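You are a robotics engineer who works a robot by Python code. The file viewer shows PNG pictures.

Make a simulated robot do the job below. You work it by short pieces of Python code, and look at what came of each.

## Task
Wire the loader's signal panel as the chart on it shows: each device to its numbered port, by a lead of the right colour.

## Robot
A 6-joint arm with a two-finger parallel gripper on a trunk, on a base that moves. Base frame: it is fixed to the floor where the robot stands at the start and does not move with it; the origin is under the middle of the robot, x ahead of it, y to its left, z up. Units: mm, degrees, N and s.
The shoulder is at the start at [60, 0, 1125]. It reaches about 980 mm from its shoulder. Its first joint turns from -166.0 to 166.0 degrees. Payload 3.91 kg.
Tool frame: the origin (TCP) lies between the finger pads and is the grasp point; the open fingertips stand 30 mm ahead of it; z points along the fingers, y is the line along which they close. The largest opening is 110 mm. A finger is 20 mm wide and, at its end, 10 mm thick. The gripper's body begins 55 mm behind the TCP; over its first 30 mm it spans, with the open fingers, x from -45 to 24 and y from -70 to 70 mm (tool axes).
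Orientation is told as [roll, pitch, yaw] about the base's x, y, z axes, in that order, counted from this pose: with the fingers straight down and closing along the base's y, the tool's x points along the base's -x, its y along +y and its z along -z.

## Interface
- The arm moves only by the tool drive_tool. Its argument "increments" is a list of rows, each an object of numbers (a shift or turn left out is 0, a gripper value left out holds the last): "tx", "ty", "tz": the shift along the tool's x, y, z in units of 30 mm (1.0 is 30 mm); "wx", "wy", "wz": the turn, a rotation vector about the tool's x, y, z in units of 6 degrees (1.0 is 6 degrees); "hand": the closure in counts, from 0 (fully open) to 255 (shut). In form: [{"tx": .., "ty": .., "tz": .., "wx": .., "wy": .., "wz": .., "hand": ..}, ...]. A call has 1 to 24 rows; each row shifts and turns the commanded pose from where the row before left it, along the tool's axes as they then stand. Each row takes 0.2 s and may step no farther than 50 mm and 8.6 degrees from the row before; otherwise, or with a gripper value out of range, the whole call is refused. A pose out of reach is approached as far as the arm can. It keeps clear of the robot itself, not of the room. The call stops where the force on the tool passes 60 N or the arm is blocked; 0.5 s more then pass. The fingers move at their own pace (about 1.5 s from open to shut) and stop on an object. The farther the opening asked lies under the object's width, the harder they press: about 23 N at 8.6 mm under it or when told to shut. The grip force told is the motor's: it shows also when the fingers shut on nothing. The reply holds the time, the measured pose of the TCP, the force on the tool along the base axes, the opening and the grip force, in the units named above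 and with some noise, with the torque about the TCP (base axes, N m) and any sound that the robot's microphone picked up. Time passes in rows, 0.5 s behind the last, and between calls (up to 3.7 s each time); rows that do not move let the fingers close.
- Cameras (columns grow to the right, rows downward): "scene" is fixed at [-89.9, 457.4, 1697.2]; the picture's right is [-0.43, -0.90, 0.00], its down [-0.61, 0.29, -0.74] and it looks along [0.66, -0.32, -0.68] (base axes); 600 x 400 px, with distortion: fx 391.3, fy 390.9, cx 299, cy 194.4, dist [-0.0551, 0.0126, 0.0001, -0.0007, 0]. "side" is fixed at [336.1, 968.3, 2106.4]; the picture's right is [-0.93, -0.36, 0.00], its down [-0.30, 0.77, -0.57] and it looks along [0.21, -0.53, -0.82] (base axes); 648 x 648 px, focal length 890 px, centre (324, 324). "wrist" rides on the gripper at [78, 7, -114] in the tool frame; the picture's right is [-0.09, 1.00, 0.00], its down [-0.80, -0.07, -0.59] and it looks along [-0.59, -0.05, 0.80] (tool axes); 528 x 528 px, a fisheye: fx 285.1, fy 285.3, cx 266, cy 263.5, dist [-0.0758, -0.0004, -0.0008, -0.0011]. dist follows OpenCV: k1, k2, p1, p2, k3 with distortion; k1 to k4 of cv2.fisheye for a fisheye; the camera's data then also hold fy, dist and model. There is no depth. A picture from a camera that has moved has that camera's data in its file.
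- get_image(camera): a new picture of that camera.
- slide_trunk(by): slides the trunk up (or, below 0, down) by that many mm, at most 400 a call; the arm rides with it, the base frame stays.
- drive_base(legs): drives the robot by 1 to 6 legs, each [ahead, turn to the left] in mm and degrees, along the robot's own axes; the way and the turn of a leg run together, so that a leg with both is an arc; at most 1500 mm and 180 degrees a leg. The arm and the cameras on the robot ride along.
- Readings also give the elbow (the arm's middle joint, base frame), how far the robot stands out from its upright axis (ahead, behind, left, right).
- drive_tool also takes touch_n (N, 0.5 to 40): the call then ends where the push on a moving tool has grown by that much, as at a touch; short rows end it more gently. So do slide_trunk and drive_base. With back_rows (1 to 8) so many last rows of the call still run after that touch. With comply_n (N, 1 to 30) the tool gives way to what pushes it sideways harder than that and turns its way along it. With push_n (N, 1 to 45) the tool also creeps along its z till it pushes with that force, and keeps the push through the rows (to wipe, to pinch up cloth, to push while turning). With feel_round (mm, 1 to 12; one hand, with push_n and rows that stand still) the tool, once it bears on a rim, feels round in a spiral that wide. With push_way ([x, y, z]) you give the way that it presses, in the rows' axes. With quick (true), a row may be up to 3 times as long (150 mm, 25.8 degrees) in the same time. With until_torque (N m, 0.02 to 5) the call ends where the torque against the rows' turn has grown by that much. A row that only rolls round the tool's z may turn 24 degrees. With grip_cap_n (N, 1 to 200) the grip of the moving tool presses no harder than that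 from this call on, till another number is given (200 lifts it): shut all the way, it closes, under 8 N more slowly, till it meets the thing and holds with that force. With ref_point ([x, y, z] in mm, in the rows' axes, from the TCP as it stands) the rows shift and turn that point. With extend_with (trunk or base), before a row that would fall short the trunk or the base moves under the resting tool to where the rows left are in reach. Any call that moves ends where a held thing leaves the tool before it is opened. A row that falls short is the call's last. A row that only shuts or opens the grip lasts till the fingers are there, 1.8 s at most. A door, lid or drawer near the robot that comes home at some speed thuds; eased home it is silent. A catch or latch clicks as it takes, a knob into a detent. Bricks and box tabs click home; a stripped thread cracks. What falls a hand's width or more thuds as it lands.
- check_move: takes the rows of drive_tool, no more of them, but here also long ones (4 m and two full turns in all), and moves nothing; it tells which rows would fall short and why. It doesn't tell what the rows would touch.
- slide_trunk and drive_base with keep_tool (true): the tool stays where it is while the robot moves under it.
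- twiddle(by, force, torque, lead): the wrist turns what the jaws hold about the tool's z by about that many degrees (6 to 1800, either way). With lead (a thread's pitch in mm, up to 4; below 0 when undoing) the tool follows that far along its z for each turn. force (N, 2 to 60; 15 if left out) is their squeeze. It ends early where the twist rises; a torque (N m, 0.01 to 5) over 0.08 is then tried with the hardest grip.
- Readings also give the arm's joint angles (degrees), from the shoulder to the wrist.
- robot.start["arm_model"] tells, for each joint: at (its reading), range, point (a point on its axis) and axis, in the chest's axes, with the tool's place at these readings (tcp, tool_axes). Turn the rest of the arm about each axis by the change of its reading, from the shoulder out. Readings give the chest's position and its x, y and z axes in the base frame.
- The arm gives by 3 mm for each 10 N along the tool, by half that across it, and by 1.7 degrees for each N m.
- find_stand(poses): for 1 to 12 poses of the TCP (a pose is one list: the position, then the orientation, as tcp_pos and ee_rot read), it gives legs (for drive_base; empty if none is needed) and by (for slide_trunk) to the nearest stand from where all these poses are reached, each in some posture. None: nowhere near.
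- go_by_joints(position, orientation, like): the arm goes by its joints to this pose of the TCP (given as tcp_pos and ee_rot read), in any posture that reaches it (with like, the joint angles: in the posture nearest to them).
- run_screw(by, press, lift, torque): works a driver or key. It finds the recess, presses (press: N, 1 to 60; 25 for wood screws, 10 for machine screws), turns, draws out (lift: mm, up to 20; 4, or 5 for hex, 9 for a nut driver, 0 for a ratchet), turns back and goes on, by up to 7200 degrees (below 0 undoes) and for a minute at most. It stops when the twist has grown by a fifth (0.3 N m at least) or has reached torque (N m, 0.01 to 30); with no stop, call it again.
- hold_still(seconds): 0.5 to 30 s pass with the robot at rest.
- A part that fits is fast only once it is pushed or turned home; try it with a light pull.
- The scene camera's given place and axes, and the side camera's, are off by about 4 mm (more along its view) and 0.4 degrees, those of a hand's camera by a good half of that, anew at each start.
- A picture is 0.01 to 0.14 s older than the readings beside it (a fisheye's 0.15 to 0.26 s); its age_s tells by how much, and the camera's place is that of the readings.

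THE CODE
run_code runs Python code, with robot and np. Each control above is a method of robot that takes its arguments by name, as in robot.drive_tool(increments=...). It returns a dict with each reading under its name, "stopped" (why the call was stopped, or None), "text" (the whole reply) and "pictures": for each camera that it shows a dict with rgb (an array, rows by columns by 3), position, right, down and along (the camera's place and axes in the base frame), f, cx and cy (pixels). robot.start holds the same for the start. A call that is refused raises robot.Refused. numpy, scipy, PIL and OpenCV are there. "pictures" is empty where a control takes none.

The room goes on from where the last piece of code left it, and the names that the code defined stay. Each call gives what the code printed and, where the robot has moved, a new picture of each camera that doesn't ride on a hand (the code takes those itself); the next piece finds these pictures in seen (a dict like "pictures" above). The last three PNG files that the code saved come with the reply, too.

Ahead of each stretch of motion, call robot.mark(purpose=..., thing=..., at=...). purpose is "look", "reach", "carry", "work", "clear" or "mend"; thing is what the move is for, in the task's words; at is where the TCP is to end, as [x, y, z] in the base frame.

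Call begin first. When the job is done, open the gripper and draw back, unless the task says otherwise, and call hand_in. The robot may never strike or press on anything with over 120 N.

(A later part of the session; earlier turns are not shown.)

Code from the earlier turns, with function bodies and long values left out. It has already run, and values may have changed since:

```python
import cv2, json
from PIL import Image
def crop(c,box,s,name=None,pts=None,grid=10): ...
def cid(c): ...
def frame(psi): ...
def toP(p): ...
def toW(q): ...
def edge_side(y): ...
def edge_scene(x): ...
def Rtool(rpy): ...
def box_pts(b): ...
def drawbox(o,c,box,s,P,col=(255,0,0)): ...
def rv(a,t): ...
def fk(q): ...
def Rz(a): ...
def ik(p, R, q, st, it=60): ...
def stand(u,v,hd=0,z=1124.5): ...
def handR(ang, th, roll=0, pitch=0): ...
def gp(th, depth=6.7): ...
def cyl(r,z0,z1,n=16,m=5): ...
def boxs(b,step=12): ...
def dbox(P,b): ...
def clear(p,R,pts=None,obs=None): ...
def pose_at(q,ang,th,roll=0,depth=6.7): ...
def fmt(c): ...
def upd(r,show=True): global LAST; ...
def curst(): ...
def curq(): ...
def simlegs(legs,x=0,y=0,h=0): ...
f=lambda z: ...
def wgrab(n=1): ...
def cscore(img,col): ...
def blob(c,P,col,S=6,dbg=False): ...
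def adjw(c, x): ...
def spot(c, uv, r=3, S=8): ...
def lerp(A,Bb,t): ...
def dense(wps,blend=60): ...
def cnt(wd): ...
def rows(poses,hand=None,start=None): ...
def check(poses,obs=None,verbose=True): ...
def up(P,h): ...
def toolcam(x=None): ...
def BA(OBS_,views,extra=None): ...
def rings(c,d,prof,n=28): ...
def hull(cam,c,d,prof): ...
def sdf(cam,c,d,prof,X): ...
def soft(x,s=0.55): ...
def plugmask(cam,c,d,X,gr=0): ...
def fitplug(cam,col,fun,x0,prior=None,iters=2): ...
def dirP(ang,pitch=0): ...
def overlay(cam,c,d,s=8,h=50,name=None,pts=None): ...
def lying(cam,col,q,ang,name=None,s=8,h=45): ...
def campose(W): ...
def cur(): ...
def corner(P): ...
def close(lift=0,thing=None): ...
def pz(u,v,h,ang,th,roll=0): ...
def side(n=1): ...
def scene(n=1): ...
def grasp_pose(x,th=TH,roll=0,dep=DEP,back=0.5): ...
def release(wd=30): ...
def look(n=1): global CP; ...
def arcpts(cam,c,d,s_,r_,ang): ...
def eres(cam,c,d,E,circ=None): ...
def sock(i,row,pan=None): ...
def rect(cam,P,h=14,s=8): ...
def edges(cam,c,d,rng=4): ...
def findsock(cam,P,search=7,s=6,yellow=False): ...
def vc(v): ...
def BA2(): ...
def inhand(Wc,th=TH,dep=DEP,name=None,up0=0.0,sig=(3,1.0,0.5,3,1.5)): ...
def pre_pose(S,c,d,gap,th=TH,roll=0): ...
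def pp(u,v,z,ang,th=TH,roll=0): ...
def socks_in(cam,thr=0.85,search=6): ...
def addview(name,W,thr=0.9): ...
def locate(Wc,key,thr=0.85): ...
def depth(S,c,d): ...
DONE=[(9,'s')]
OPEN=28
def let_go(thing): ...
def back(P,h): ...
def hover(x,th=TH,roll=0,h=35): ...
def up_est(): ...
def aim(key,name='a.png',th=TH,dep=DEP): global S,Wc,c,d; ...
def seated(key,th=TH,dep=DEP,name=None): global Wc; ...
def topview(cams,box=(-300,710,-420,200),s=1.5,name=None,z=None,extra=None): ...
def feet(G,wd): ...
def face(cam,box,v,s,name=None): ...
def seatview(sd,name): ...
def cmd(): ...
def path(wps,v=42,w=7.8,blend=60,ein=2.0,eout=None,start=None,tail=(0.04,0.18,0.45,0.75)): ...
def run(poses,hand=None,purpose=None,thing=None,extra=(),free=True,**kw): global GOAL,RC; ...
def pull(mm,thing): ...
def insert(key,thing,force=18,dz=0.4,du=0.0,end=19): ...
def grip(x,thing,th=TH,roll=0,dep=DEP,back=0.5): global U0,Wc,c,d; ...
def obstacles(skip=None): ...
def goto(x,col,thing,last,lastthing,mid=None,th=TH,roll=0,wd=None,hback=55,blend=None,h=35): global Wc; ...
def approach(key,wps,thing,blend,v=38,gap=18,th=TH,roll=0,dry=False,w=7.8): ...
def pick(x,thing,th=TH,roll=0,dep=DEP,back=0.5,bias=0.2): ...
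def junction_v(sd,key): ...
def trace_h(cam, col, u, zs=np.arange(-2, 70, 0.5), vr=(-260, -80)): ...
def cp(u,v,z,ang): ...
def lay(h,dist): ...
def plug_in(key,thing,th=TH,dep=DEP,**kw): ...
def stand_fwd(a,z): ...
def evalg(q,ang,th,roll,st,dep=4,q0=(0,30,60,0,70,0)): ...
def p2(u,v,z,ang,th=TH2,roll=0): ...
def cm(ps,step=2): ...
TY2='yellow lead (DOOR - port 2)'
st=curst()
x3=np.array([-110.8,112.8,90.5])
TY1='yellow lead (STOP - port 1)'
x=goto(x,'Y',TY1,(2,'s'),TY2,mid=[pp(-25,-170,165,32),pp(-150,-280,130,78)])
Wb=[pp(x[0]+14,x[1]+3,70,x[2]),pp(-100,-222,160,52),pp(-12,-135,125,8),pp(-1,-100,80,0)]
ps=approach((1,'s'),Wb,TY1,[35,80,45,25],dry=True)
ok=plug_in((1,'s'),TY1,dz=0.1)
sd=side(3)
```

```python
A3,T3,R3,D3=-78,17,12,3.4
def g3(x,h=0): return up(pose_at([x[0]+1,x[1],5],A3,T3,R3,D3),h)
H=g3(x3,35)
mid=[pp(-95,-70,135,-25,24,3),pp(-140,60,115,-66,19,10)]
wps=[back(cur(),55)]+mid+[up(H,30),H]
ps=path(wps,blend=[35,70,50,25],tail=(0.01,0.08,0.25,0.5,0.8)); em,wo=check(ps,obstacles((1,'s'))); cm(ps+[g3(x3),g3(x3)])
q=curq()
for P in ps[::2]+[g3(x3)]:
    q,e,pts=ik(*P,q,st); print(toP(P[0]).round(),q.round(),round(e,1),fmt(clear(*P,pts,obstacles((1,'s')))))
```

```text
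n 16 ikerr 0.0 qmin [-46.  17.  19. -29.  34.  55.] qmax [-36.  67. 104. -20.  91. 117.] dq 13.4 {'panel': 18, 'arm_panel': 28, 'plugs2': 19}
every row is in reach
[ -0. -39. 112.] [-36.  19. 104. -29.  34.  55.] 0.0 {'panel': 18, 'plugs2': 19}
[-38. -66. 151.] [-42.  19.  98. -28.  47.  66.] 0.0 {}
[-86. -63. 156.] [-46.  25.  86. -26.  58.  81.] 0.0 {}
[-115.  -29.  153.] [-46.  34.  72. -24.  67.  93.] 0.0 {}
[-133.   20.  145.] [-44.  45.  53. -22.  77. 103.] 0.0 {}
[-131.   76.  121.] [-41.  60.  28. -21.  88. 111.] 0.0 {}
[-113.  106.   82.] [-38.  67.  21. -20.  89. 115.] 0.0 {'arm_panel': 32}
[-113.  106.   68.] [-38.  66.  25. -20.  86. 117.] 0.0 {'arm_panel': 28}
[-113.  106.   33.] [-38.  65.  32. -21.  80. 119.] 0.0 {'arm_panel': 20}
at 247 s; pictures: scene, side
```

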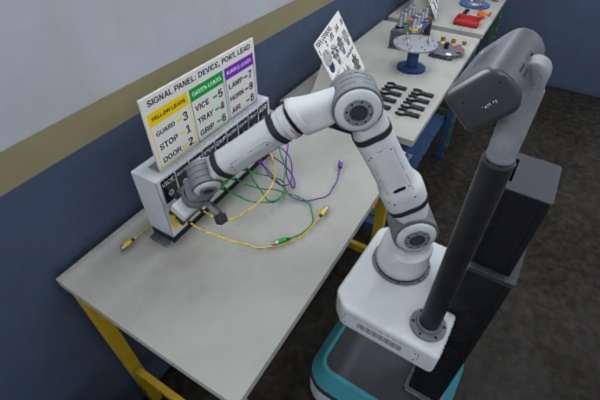

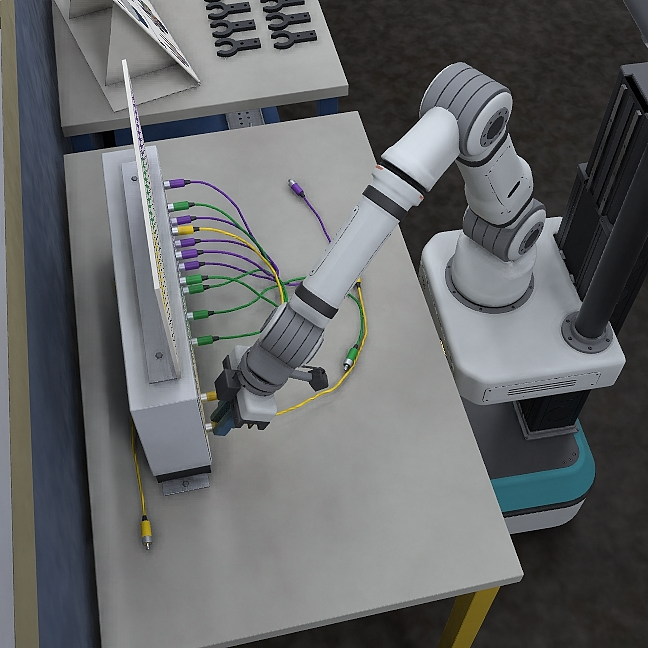

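```python
TY3='yellow lead (GUARD - port 3)'
H=back(g3(x3),32)
mid=[pp(-95,-70,130,-25,24,3),pp(-140,45,105,-64,19,11)]
ps=path([back(cur(),55)]+mid+[back(H,30),H],blend=[35,70,45,25],tail=(0.01,0.08,0.25,0.5,0.8)); em,wo=check(ps,obstacles((1,'s'))); assert cm(ps) and em<1
let_go(TY1)
ps=path([back(cur(),55)]+mid+[back(H,30),H],blend=[35,70,45,25],tail=(0.01,0.08,0.25,0.5,0.8))
r=run(ps,hand={5:cnt(24)},purpose='reach',thing=TY3)
Wc=look(2); x=lying(Wc,'Y',x3,90)
a=topview(Wc,(x[0]-70,x[0]+70,x[1]-60,x[1]+60),6,None,z=5,extra=feet(g3(x),24)); b=cv2.resize(Wc['rgb'],(a.shape[0],)*2,interpolation=cv2.INTER_CUBIC)
Image.fromarray(np.hstack([a,b])).save('a.png')
```

```text
n 16 ikerr 0.0 qmin [-46.  17.  27. -29.  34.  55.] qmax [-36.  65. 104. -20.  86. 118.] dq 10.7 {'panel': 18, 'arm_panel': 36, 'plugs2': 19}
every row is in reach
stop: None | P [ -0.76 -30.59  96.2 ] rot [-0.1, -30.3, 33.9] F(uvz) [-0.61  0.17  0.4 ] w 27.5 0.1 q [-35.8, 21.2, 0.0, 104.1, -31.1, 32.4, 56.2]
    ['mean force: [-0.04, 0.24, 0.2]', "joints allow a turn about the tool's z of: [110.0, -220.0]"]
stop: None | P [-116.03   97.31   63.1 ] rot [12.6, -16.7, -48.0] F(uvz) [ 0.36 -0.36 -0.7 ] w 23.8 0.1 q [-39.1, 63.5, 0.0, 30.4, -20.7, 83.0, 118.4]
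    ["joints allow a turn about the tool's z of: [50.0, -290.0]"]
    err(uvz) [ 4.53 -0.7   0.57] [ 0.08 -0.07  0.04]
plug [-109.55  113.39   89.84] rms 0.057 grow -0.72
at 252 s; pictures: scene, side, a.png
```

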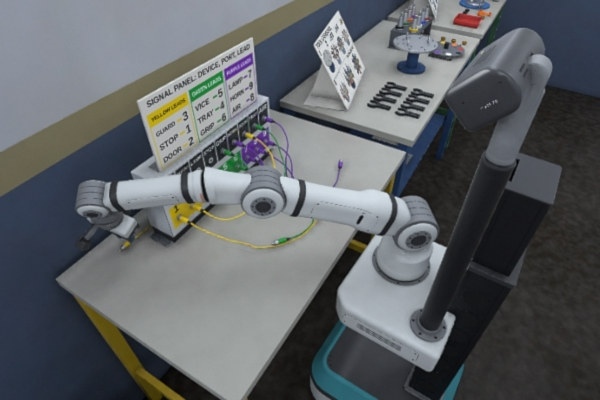

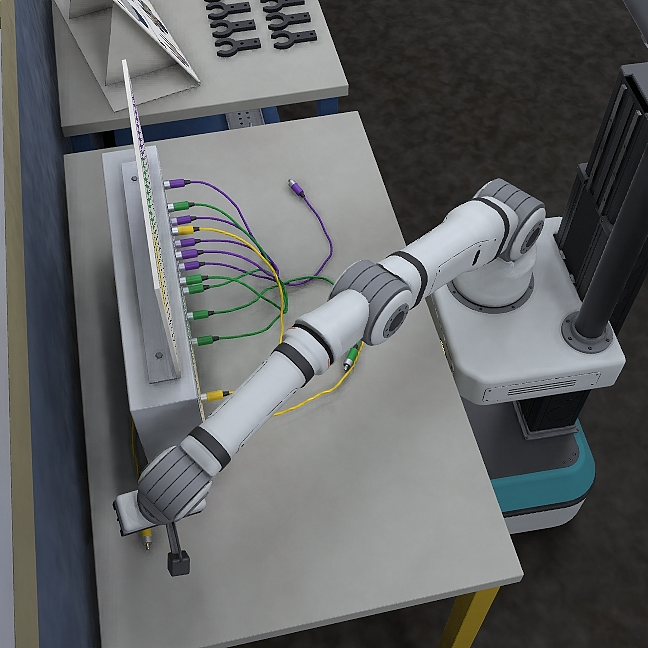

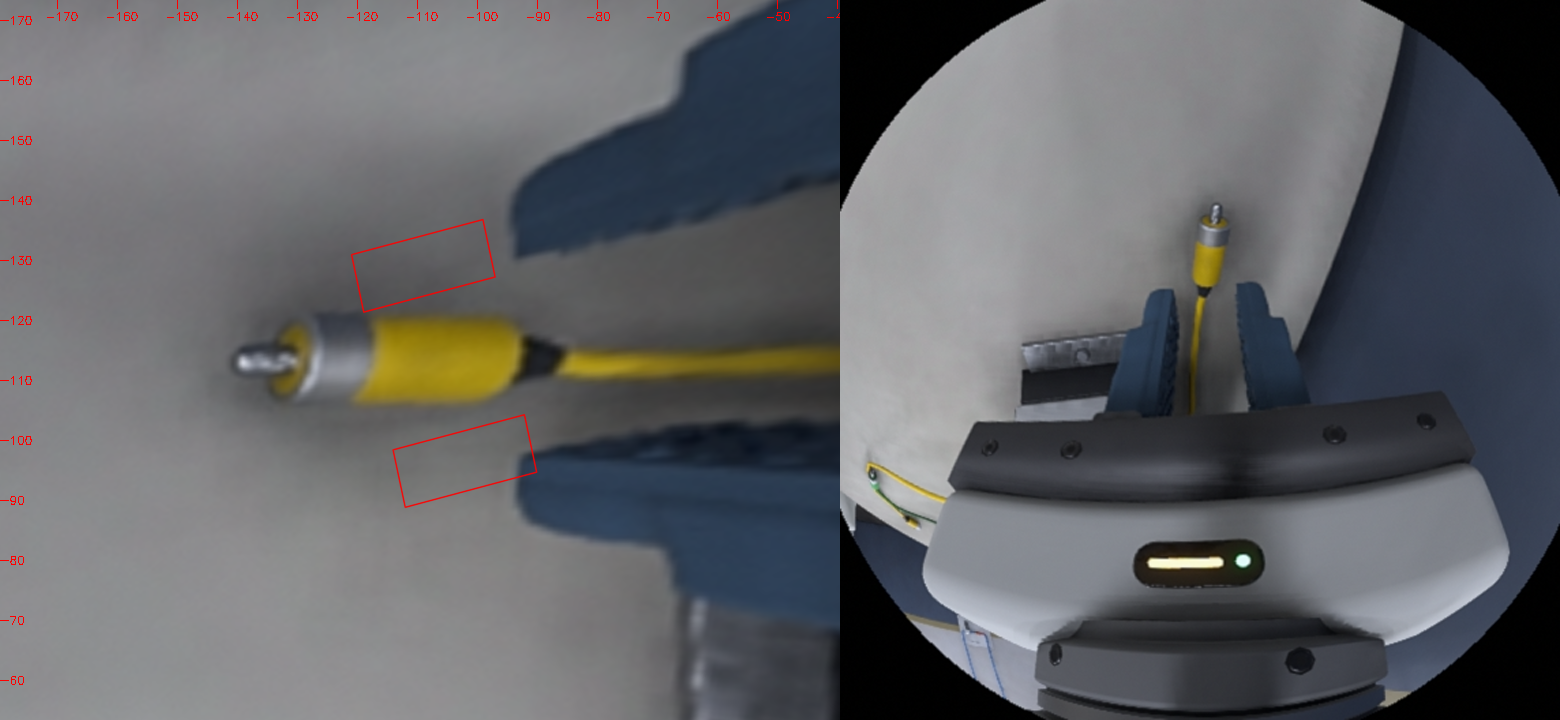

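```python
A3,T3,R3,D3=-82,16.5,13,3.2
G=g3(x); G=(G[0]+np.array([0,0,0.4]),G[1])
ps=path([G],v=15,tail=(0.25,0.65)); em,wo=check(ps,obstacles()); assert cm(ps,1) and em<1
r=run(ps,purpose='reach',thing=TY3,extra=[dict(hand=255)])
Wc=look(2); print('corner',corner(cur()))
crop(Wc,(200,150,330,300),6,'a.png',grid=10)
```

```text
n 5 ikerr 0.0 qmin [-39.  63.  31. -21.  81. 119.] qmax [-38.  65.  31. -21.  82. 123.] dq 1.4 {'arm_panel': 19}
every row is in reach
stop: None | P [-112.74  107.13   33.7 ] rot [13.7, -16.2, -52.2] F(uvz) [0.94 0.69 0.5 ] w 12.7 22.9 q [-38.5, 66.0, 0.0, 29.9, -21.0, 81.1, 122.6]
    ["joints allow a turn about the tool's z of: [50.0, -290.0]"]
    err(uvz) [-1.26  0.61  0.62] [ 0.16 -0.12  0.04]
corner 3.127525116394054
at 254 s; pictures: scene, side, a.png
```

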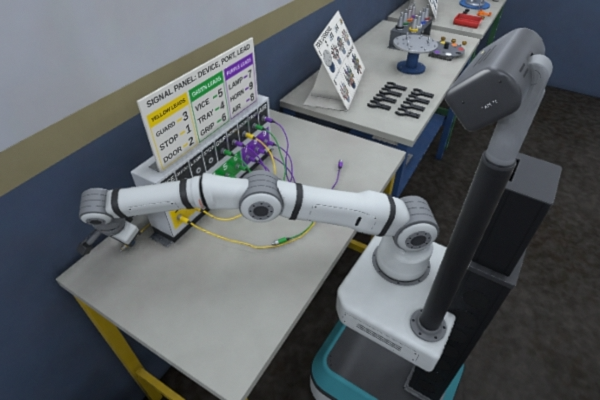

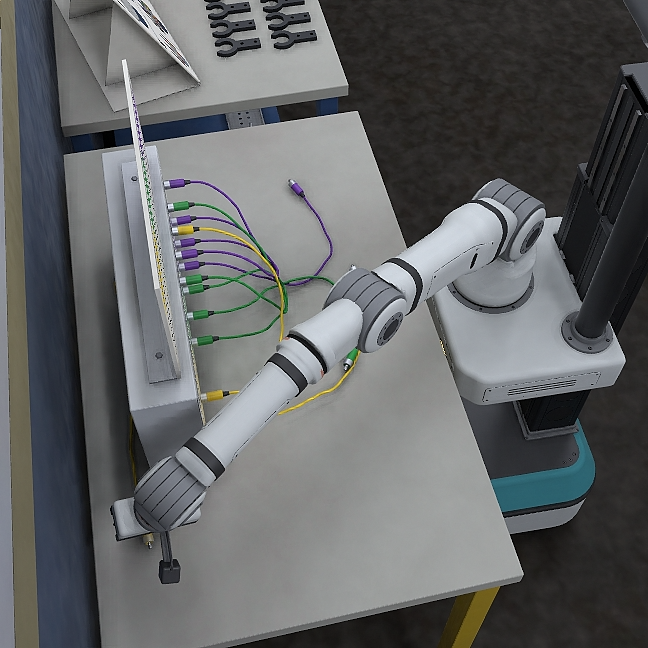

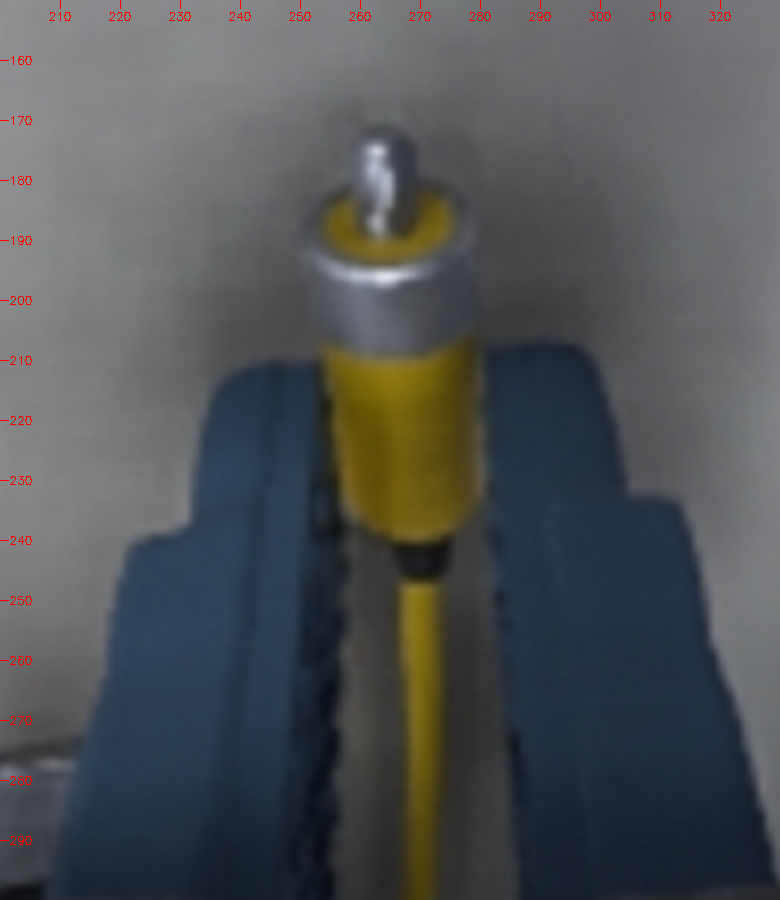

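```python
p,R=cur(); cH=R.T@(toW([x[0],x[1],5])-p); cH[1]=0; print(cH)
def p3(u,v,z,ang,th,roll): 
    R=handR(ang,th,roll); return toW([u,v,z])-R@cH,R
Wa=[p3(-140,110,45,-82,12,14),p3(-262,100,210,-84,-16,21),p3(-290,62,370,-84,-30,22)]
ps=path(Wa,v=36,blend=[25,100],tail=(0.1,0.35,0.7)); em,wo=check(ps,obstacles()); cm(ps,1)
q=curq()
for P in ps:
    q,e,pts=ik(*P,q,st); print(toP(P[0]).round(),q.round(),round(e,1),fmt(clear(*P,pts,obstacles())))
```

```text
[ 4.03  0.   29.59]
n 14 ikerr 73.6 qmin [-41.  53.   2. -20.  83. 118.] qmax [-39.  75.  27.  13.  95. 122.] dq 16.5 {'arm_panel': 25}
would fall short: row 3, 4, 5, 6, 7, 8, 9, 10, 11, 12, 13 (row 3: the arm is stretched; short by 25.0 mm and 3.0 degrees; the last pose is in reach with the trunk moved by 150.0 mm; with extend_with the robot looks for a place from which the rows are in reach)
[-121.  106.   45.] [-39.  66.  27. -20.  83. 122.] 0.0 {'arm_panel': 25}
[-137.  103.   69.] [-39.  68.  19. -18.  87. 120.] 0.0 {'arm_panel': 35}
[-157.  101.   98.] [-39.  69.  13. -14.  89. 119.] 10.9 {'arm_loopB7': 15}
[-177.   99.  127.] [-40.  74.   2. -10.  95. 118.] 10.9 {}
[-196.   97.  157.] [-40.  70.   2.  -7.  91. 119.] 18.5 {}
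[-215.   94.  187.] [-40.  68.   2.  -3.  90. 119.] 25.0 {}
[-230.   90.  219.] [-40.  66.   2.   0.  88. 119.] 31.6 {}
[-243.   85.  251.] [-41.  64.   2.   3.  88. 120.] 38.3 {}
[-253.   79.  285.] [-41.  62.   2.   6.  87. 120.] 45.3 {}
[-260.   72.  318.] [-41.  60.   2.   8.  87. 120.] 52.7 {}
[-265.   64.  353.] [-41.  58.   2.  11.  87. 120.] 60.6 {}
[-269.   59.  377.] [-41.  57.   2.  12.  87. 120.] 66.7 {}
[-270.   56.  388.] [-41.  56.   2.  13.  87. 120.] 69.9 {}
[-271.   55.  392.] [-41.  56.   2.  13.  87. 121.] 70.8 {}
at 254 s; pictures: scene, side
```

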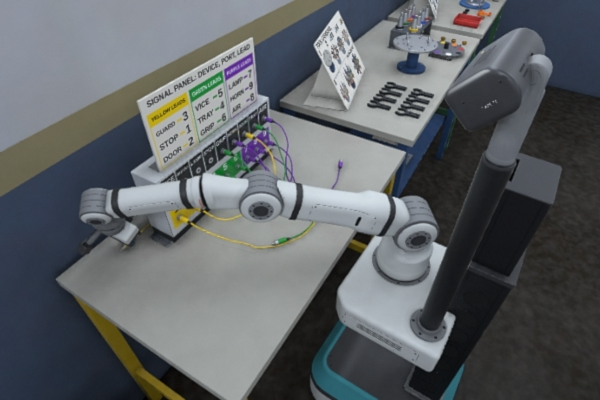

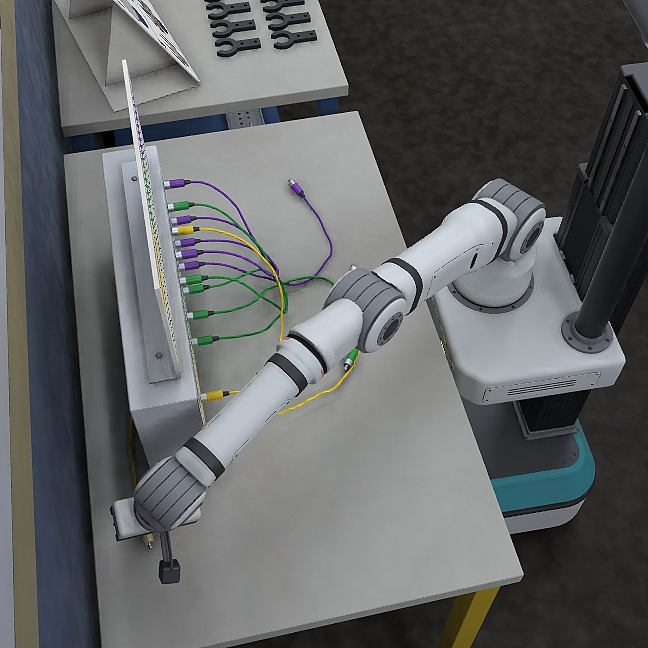

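```python
Wa=[p3(-135,108,45,-82,12,17),p3(-250,98,205,-84,-16,36),p3(-285,58,370,-84,-30,48)]
ps=path(Wa,v=36,blend=[25,100],tail=(0.1,0.35,0.7)); em,wo=check(ps,obstacles()); cm(ps,1)
q=curq()
for P in ps:
    q,e,pts=ik(*P,q,st); print(toP(P[0]).round(),q.round(),round(e,1),fmt(clear(*P,pts,obstacles())))
Wb=[p3(-275,-225,370,-78,-15,18),p3(-200,-300,230,-72,5,8),p3(-145,-300,60,-70,16.5,3),p3(-145,-300,6,-70,16.5,0)]
ps2=path(Wb,v=38,blend=[90,90,40],start=ps[-1],tail=(0.05,0.15,0.35,0.7))
for P in ps2[::2]:
    q,e,pts=ik(*P,q,st); print(toP(P[0]).round(),q.round(),round(e,1),fmt(clear(*P,pts,obstacles())))
cm(ps+ps2,2)
```

```text
n 14 ikerr 0.0 qmin [-44.  41.  31. -20.  50. 112.] qmax [-39.  64.  41.   2.  80. 124.] dq 4.7 {'arm_panel': 27}
every row is in reach
[-120.  105.   46.] [-39.  64.  31. -20.  80. 123.] 0.0 {'arm_panel': 27}
[-134.  100.   69.] [-39.  61.  34. -19.  77. 124.] 0.0 {}
[-152.   96.   99.] [-40.  58.  36. -17.  73. 124.] 0.0 {}
[-171.   94.  128.] [-41.  55.  39. -15.  68. 124.] 0.0 {}
[-190.   91.  157.] [-41.  52.  40. -13.  63. 123.] 0.0 {}
[-207.   87.  186.] [-42.  50.  41. -10.  59. 122.] 0.0 {}
[-222.   82.  217.] [-42.  48.  41.  -8.  56. 121.] 0.0 {}
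[-235.   76.  249.] [-43.  46.  41.  -6.  53. 120.] 0.0 {}
[-244.   69.  282.] [-43.  44.  41.  -4.  51. 118.] 0.0 {}
[-252.   61.  315.] [-43.  43.  40.  -2.  50. 116.] 0.0 {}
[-258.   52.  348.] [-44.  42.  38.  -0.  50. 114.] 0.0 {}
[-262.   46.  371.] [-44.  41.  36.   1.  50. 112.] 0.0 {}
[-264.   43.  382.] [-44.  41.  35.   2.  50. 112.] 0.0 {}
[-265.   42.  386.] [-44.  41.  34.   2.  50. 112.] 0.0 {}
[-265.   28.  386.] [-45.  39.  37.   1.  51. 113.] 0.0 {}
[-264.  -39.  389.] [-49.  33.  43.  -2.  58. 119.] 0.0 {}
[-263. -114.  392.] [-54.  29.  47.  -3.  68. 125.] 0.0 {}
[-260. -188.  389.] [-59.  26.  50.  -4.  77. 131.] 0.0 {}
[-242. -249.  354.] [-64.  21.  60.  -5.  82. 136.] 0.0 {}
[-214. -283.  293.] [-66.  19.  73.  -8.  81. 138.] 0.0 {}
[-189. -300.  226.] [-67.  18.  84. -10.  78. 139.] 0.0 {}
[-167. -303.  154.] [-68.  20.  93. -12.  73. 141.] 0.0 {}
[-151. -303.   82.] [-67.  24.  99. -14.  68. 142.] 0.0 {}
[-149. -302.   43.] [-67.  27. 100. -13.  64. 141.] 0.0 {}
[-149. -302.   36.] [-66.  28. 100. -13.  64. 141.] 0.0 {}
every row is in reach
at 254 s; pictures: scene, side
```

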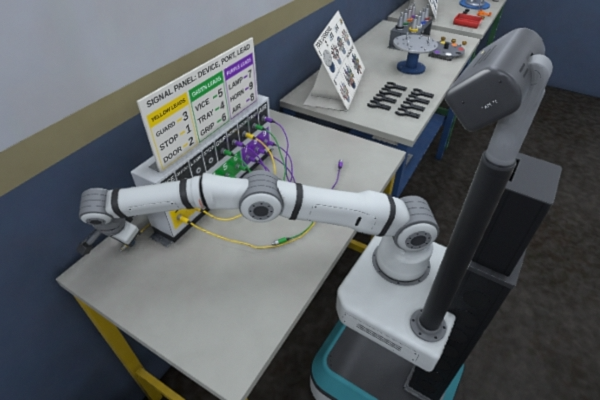

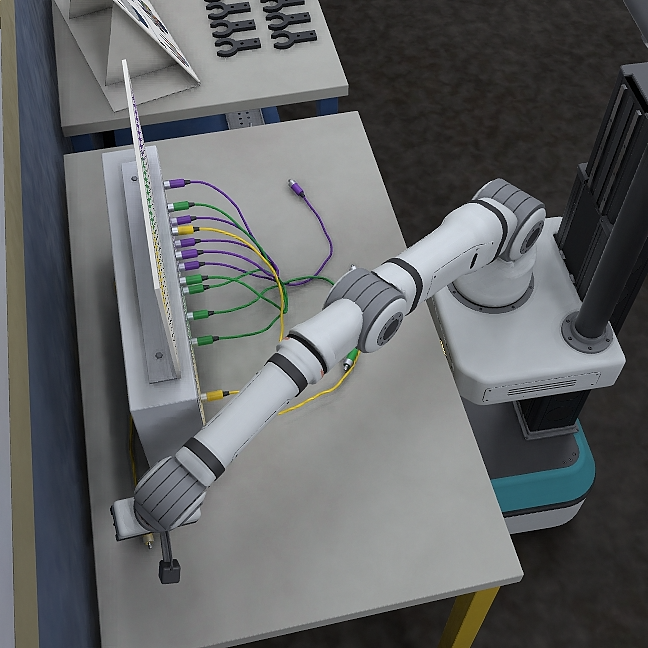

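```python
Wa=[p3(-135,109,45,-82,12,17),p3(-250,104,205,-84,-16,38),p3(-290,76,375,-84,-32,54)]
ps=path(Wa,v=34,blend=[25,100],tail=(0.1,0.35,0.7)); em,wo=check(ps,obstacles()); assert cm(ps,1) and em<1
r=run(ps,purpose='carry',thing=TY3)
sd=side(2); Wc=look(1)
topview(sd,(-300,410,-420,210),1.5,'a.png',z=2)
Image.fromarray(cv2.resize(Wc['rgb'],(900,900),interpolation=cv2.INTER_CUBIC)).save('b.png')
```

```text
n 15 ikerr 0.0 qmin [-43.  41.  31. -20.  42. 107.] qmax [-39.  65.  42.   3.  80. 124.] dq 4.9 {'arm_panel': 26}
every row is in reach
stop: None | P [-270.77   60.16  388.6 ] rot [58.1, 18.3, -23.6] F(uvz) [0.08 0.67 0.1 ] w 12.6 23.0 q [-43.6, 41.6, 0.0, 35.4, 3.4, 43.2, 107.4]
    ["joints allow a turn about the tool's z of: [60.0, -280.0]"]
    err(uvz) [-1.71  0.64  0.1 ] [-0.29 -0.01  0.05]
at 258 s; pictures: scene, side, a.png, b.png
```

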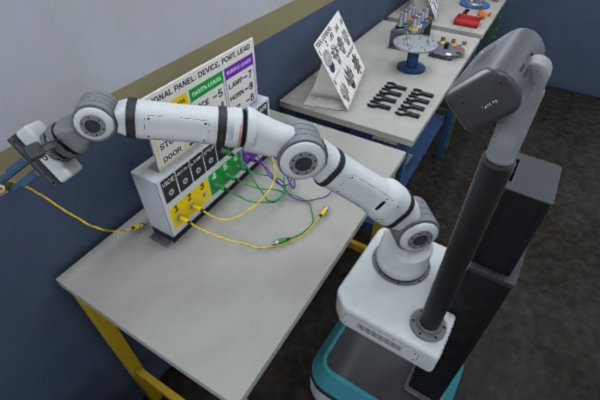

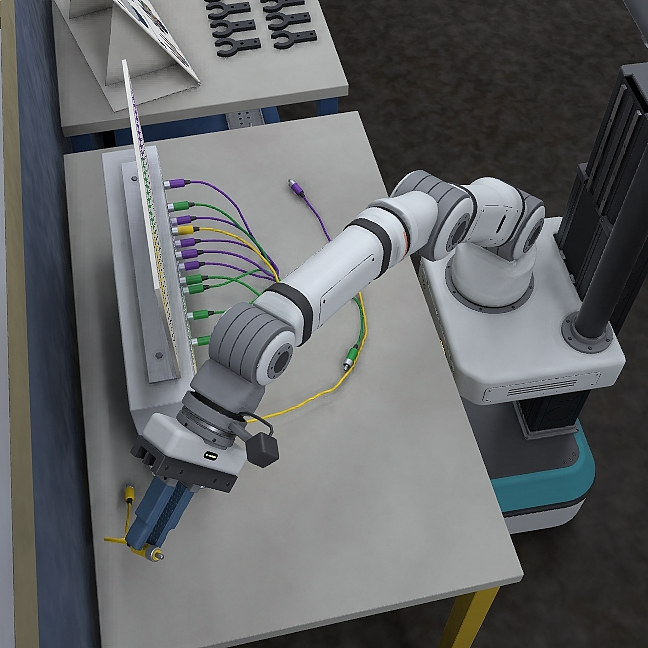

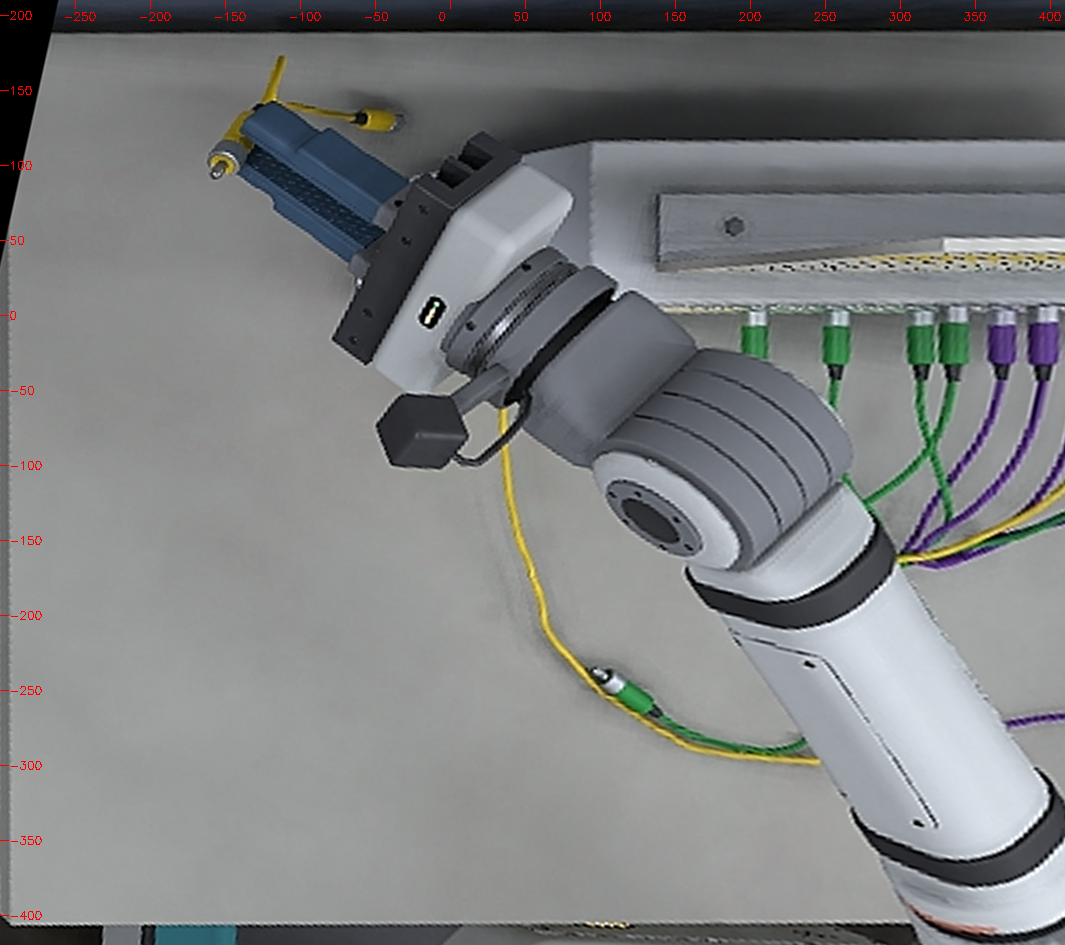

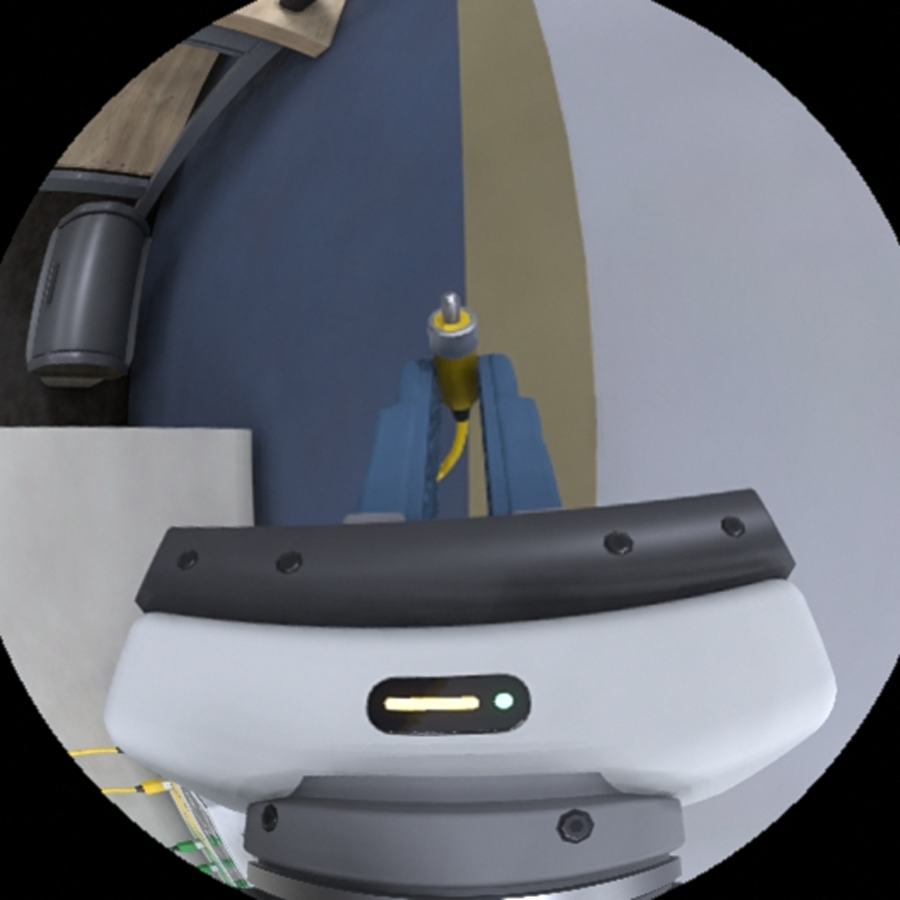

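```python
Wb=[p3(-283,-150,375,-80,-18,26),p3(-225,-290,240,-72,2,10),p3(-152,-308,62,-66,16.5,2),p3(-150,-308,5.6,-66,16.5,0)]
ps=path(Wb,v=37,blend=[90,90,40],tail=(0.03,0.12,0.3,0.6)); em,wo=check(ps,obstacles()); assert cm(ps,2) and em<1
r=run(ps,purpose='carry',thing=TY3)
print(toP(cur()[0]+cur()[1]@cH),corner(cur()))
sd=side(2); sc=scene(2)
topview(sd,(-300,410,-420,210),1.5,'a.png',z=2)
```

```text
n 22 ikerr 0.0 qmin [-68.  19.  37. -14.  45. 109.] qmax [-44.  40. 101.   2.  79. 139.] dq 5.6 {}
every row is in reach
stop: None | P [-154.3  -311.94   34.3 ] rot [0.1, -16.6, -32.5] F(uvz) [ 0.64 -0.3   1.5 ] w 12.6 22.9 q [-68.2, 27.7, 0.0, 101.1, -13.9, 63.0, 139.5]
    ["joints allow a turn about the tool's z of: [30.0, -310.0]"]
    err(uvz) [-0.15 -2.1  -0.82] [ 0.13 -0.05 -0.09]
[-150.12 -310.04    4.79] 2.693482880247643
at 262 s; pictures: scene, side, a.png
```

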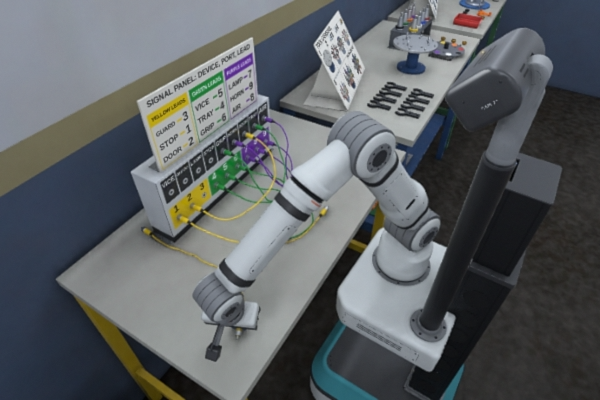

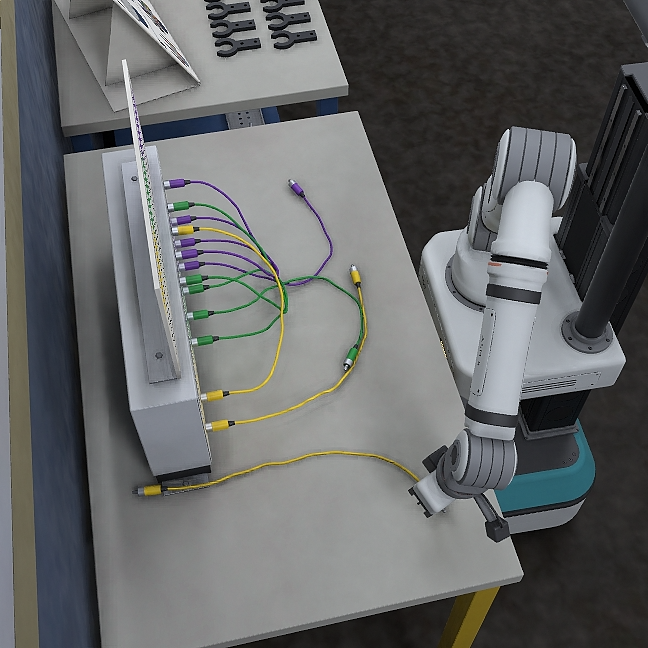

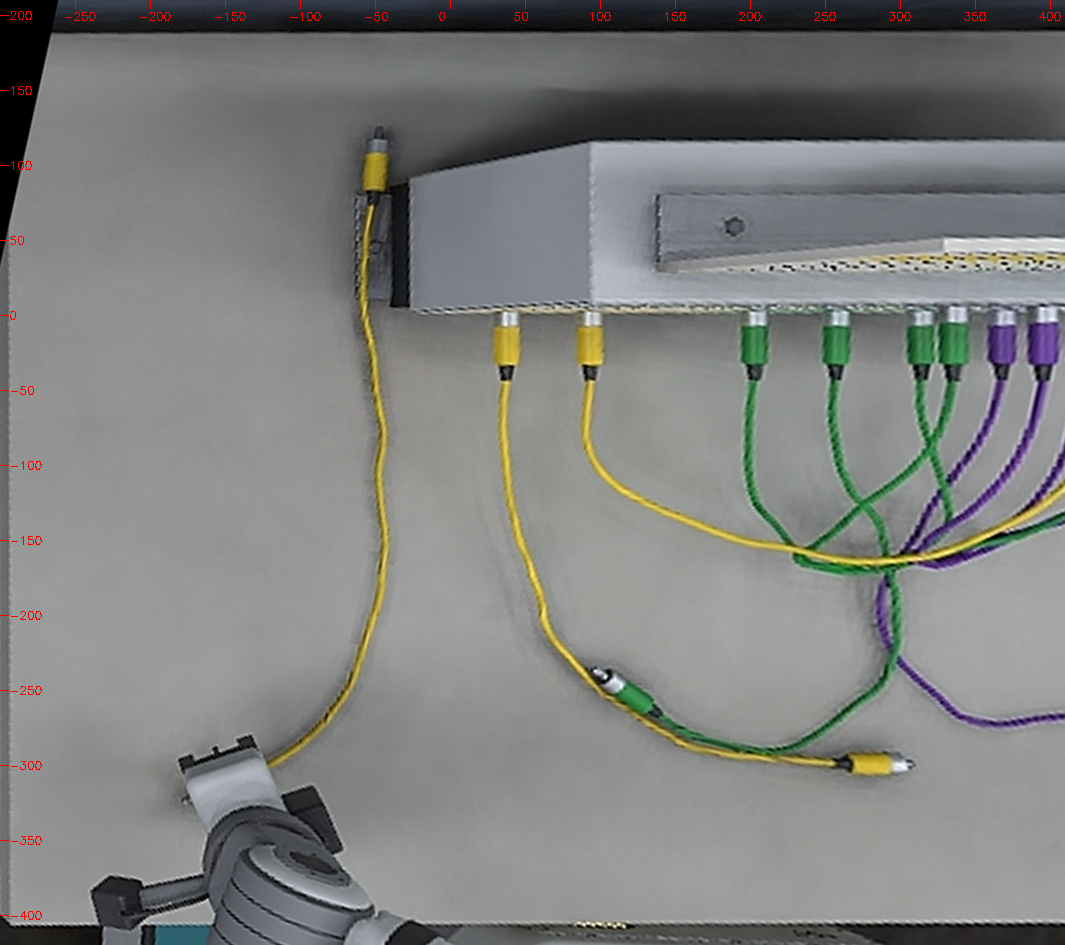

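```python
let_go(TY3)
Wc=look(2); x=lying(Wc,'Y',[-150,-310],114)
crop(Wc,(170,130,370,330),4,'a.png',grid=0)
H=hover(x)
angs=[-40,10,60,100]
mid=[pp(x[0],x[1],z,a,t) for z,a,t in ((45,-55,18),(60,-10,21),(62,40,25),(58,88,29))]
ps=path(mid+[H],w=8.2,blend=[20,10,10,10],tail=(0.03,0.15,0.4,0.75)); em,wo=check(ps,obstacles()); cm(ps+[grasp_pose(x)]*2,2)
q=curq()
for P in ps[::3]+[grasp_pose(x)]:
    q,e,pts=ik(*P,q,st); print(toP(P[0]).round(),q.round(),round(e,1),round(corner(P)),fmt(clear(*P,pts,obstacles())))
```

```text
stop: None | P [-154.38 -311.89   34.1 ] rot [0.1, -16.6, -32.5] F(uvz) [0.17 0.61 0.5 ] w 28.5 0.0 q [-68.2, 27.7, 0.0, 101.1, -13.9, 63.0, 139.4]
    ['mean force: [-0.02, -0.17, 0.12]', "joints allow a turn about the tool's z of: [30.0, -310.0]"]
plug [-149.24 -313.9   119.06] rms 0.152 grow -0.8
n 27 ikerr 0.0 qmin [ -72.    7.  101.  -29.   21. -102.] qmax [-50.  27. 125.  43.  65. 137.] dq 20.7 {}
every row is in reach
[-155. -314.   45.] [-69.  27. 101. -15.  64. 137.] 0.0 13 {}
[-154. -320.   74.] [-71.  22. 104. -20.  62. 120.] 0.0 43 {}
[-151. -321.   82.] [-72.  18. 109. -25.  55. 102.] 0.0 51 {}
[-148. -322.   86.] [-72.  14. 115. -29.  44.  83.] 0.0 54 {}
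[-145. -321.   87.] [-69.  10. 121. -27.  32.  58.] 0.0 55 {}
[-143. -319.   86.] [-64.   8. 124.  -9.  23.  16.] 0.0 55 {}
[-141. -316.   83.] [-58.   8. 125.  26.  23. -43.] 0.0 52 {}
[-140. -312.   75.] [-53.  12. 122.  42.  34. -83.] 0.0 44 {}
[-140. -309.   66.] [ -50.   16.  118.   43.   44. -101.] 0.0 35 {}
[-140. -309.   30.] [ -50.   19.  119.   47.   41. -107.] 0.0 -1 {}
at 263 s; pictures: scene, side, a.png
```

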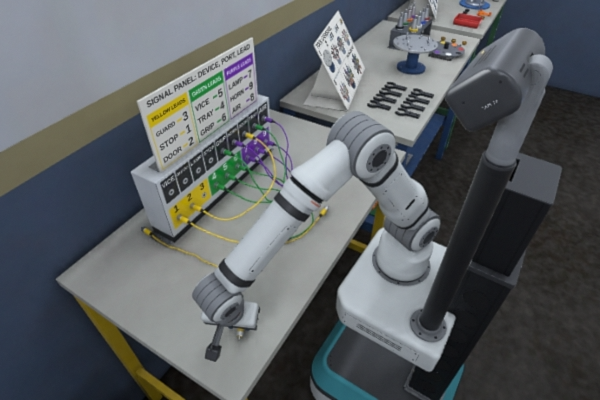

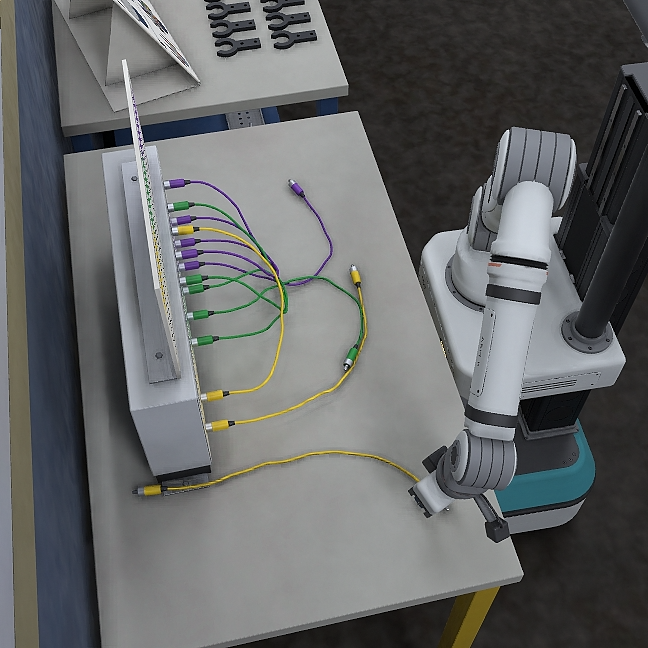

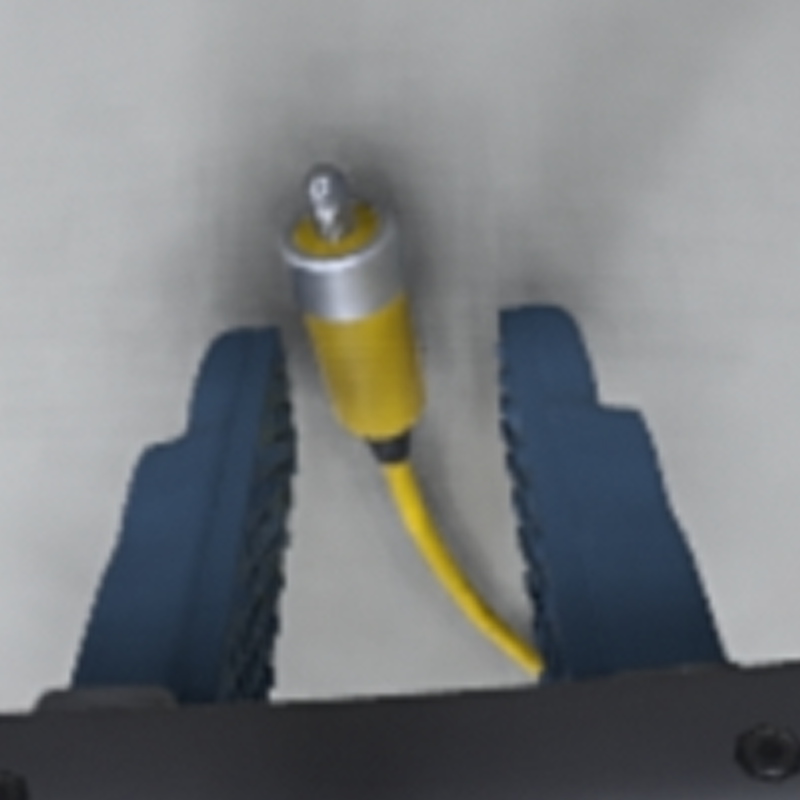

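```python
r=run(ps,purpose='reach',thing=TY3)
Wc=look(2); x=lying(Wc,'Y',x,x[2])
a=topview(Wc,(x[0]-70,x[0]+70,x[1]-60,x[1]+60),6,None,z=5,extra=feet(grasp_pose(x),OPEN)); b=cv2.resize(Wc['rgb'],(a.shape[0],)*2,interpolation=cv2.INTER_CUBIC)
Image.fromarray(np.hstack([a,b])).save('a.png')
```

```text
stop: None | P [-138.96 -309.29   66.4 ] rot [0.0, -29.8, 148.0] F(uvz) [ 0.72  0.36 -0.2 ] w 28.5 0.1 q [-50.7, 15.1, 0.0, 118.7, 43.1, 41.9, -98.0]
    ["joints allow a turn about the tool's z of: [270.0, -70.0]"]
stop: None | P [-140.8  -306.99   62.9 ] rot [0.3, -29.7, 152.4] F(uvz) [-0.36  0.72 -0.5 ] w 28.5 0.0 q [-50.3, 16.5, 0.0, 117.2, 42.3, 44.5, -101.6]
    ["joints allow a turn about the tool's z of: [270.0, -70.0]"]
    err(uvz) [-0.66  1.85 -1.88] [-0.08 -0.39 -0.12]
plug [-147.91 -312.46  118.27] rms 0.109 grow -0.66
at 270 s; pictures: scene, side, a.png
```

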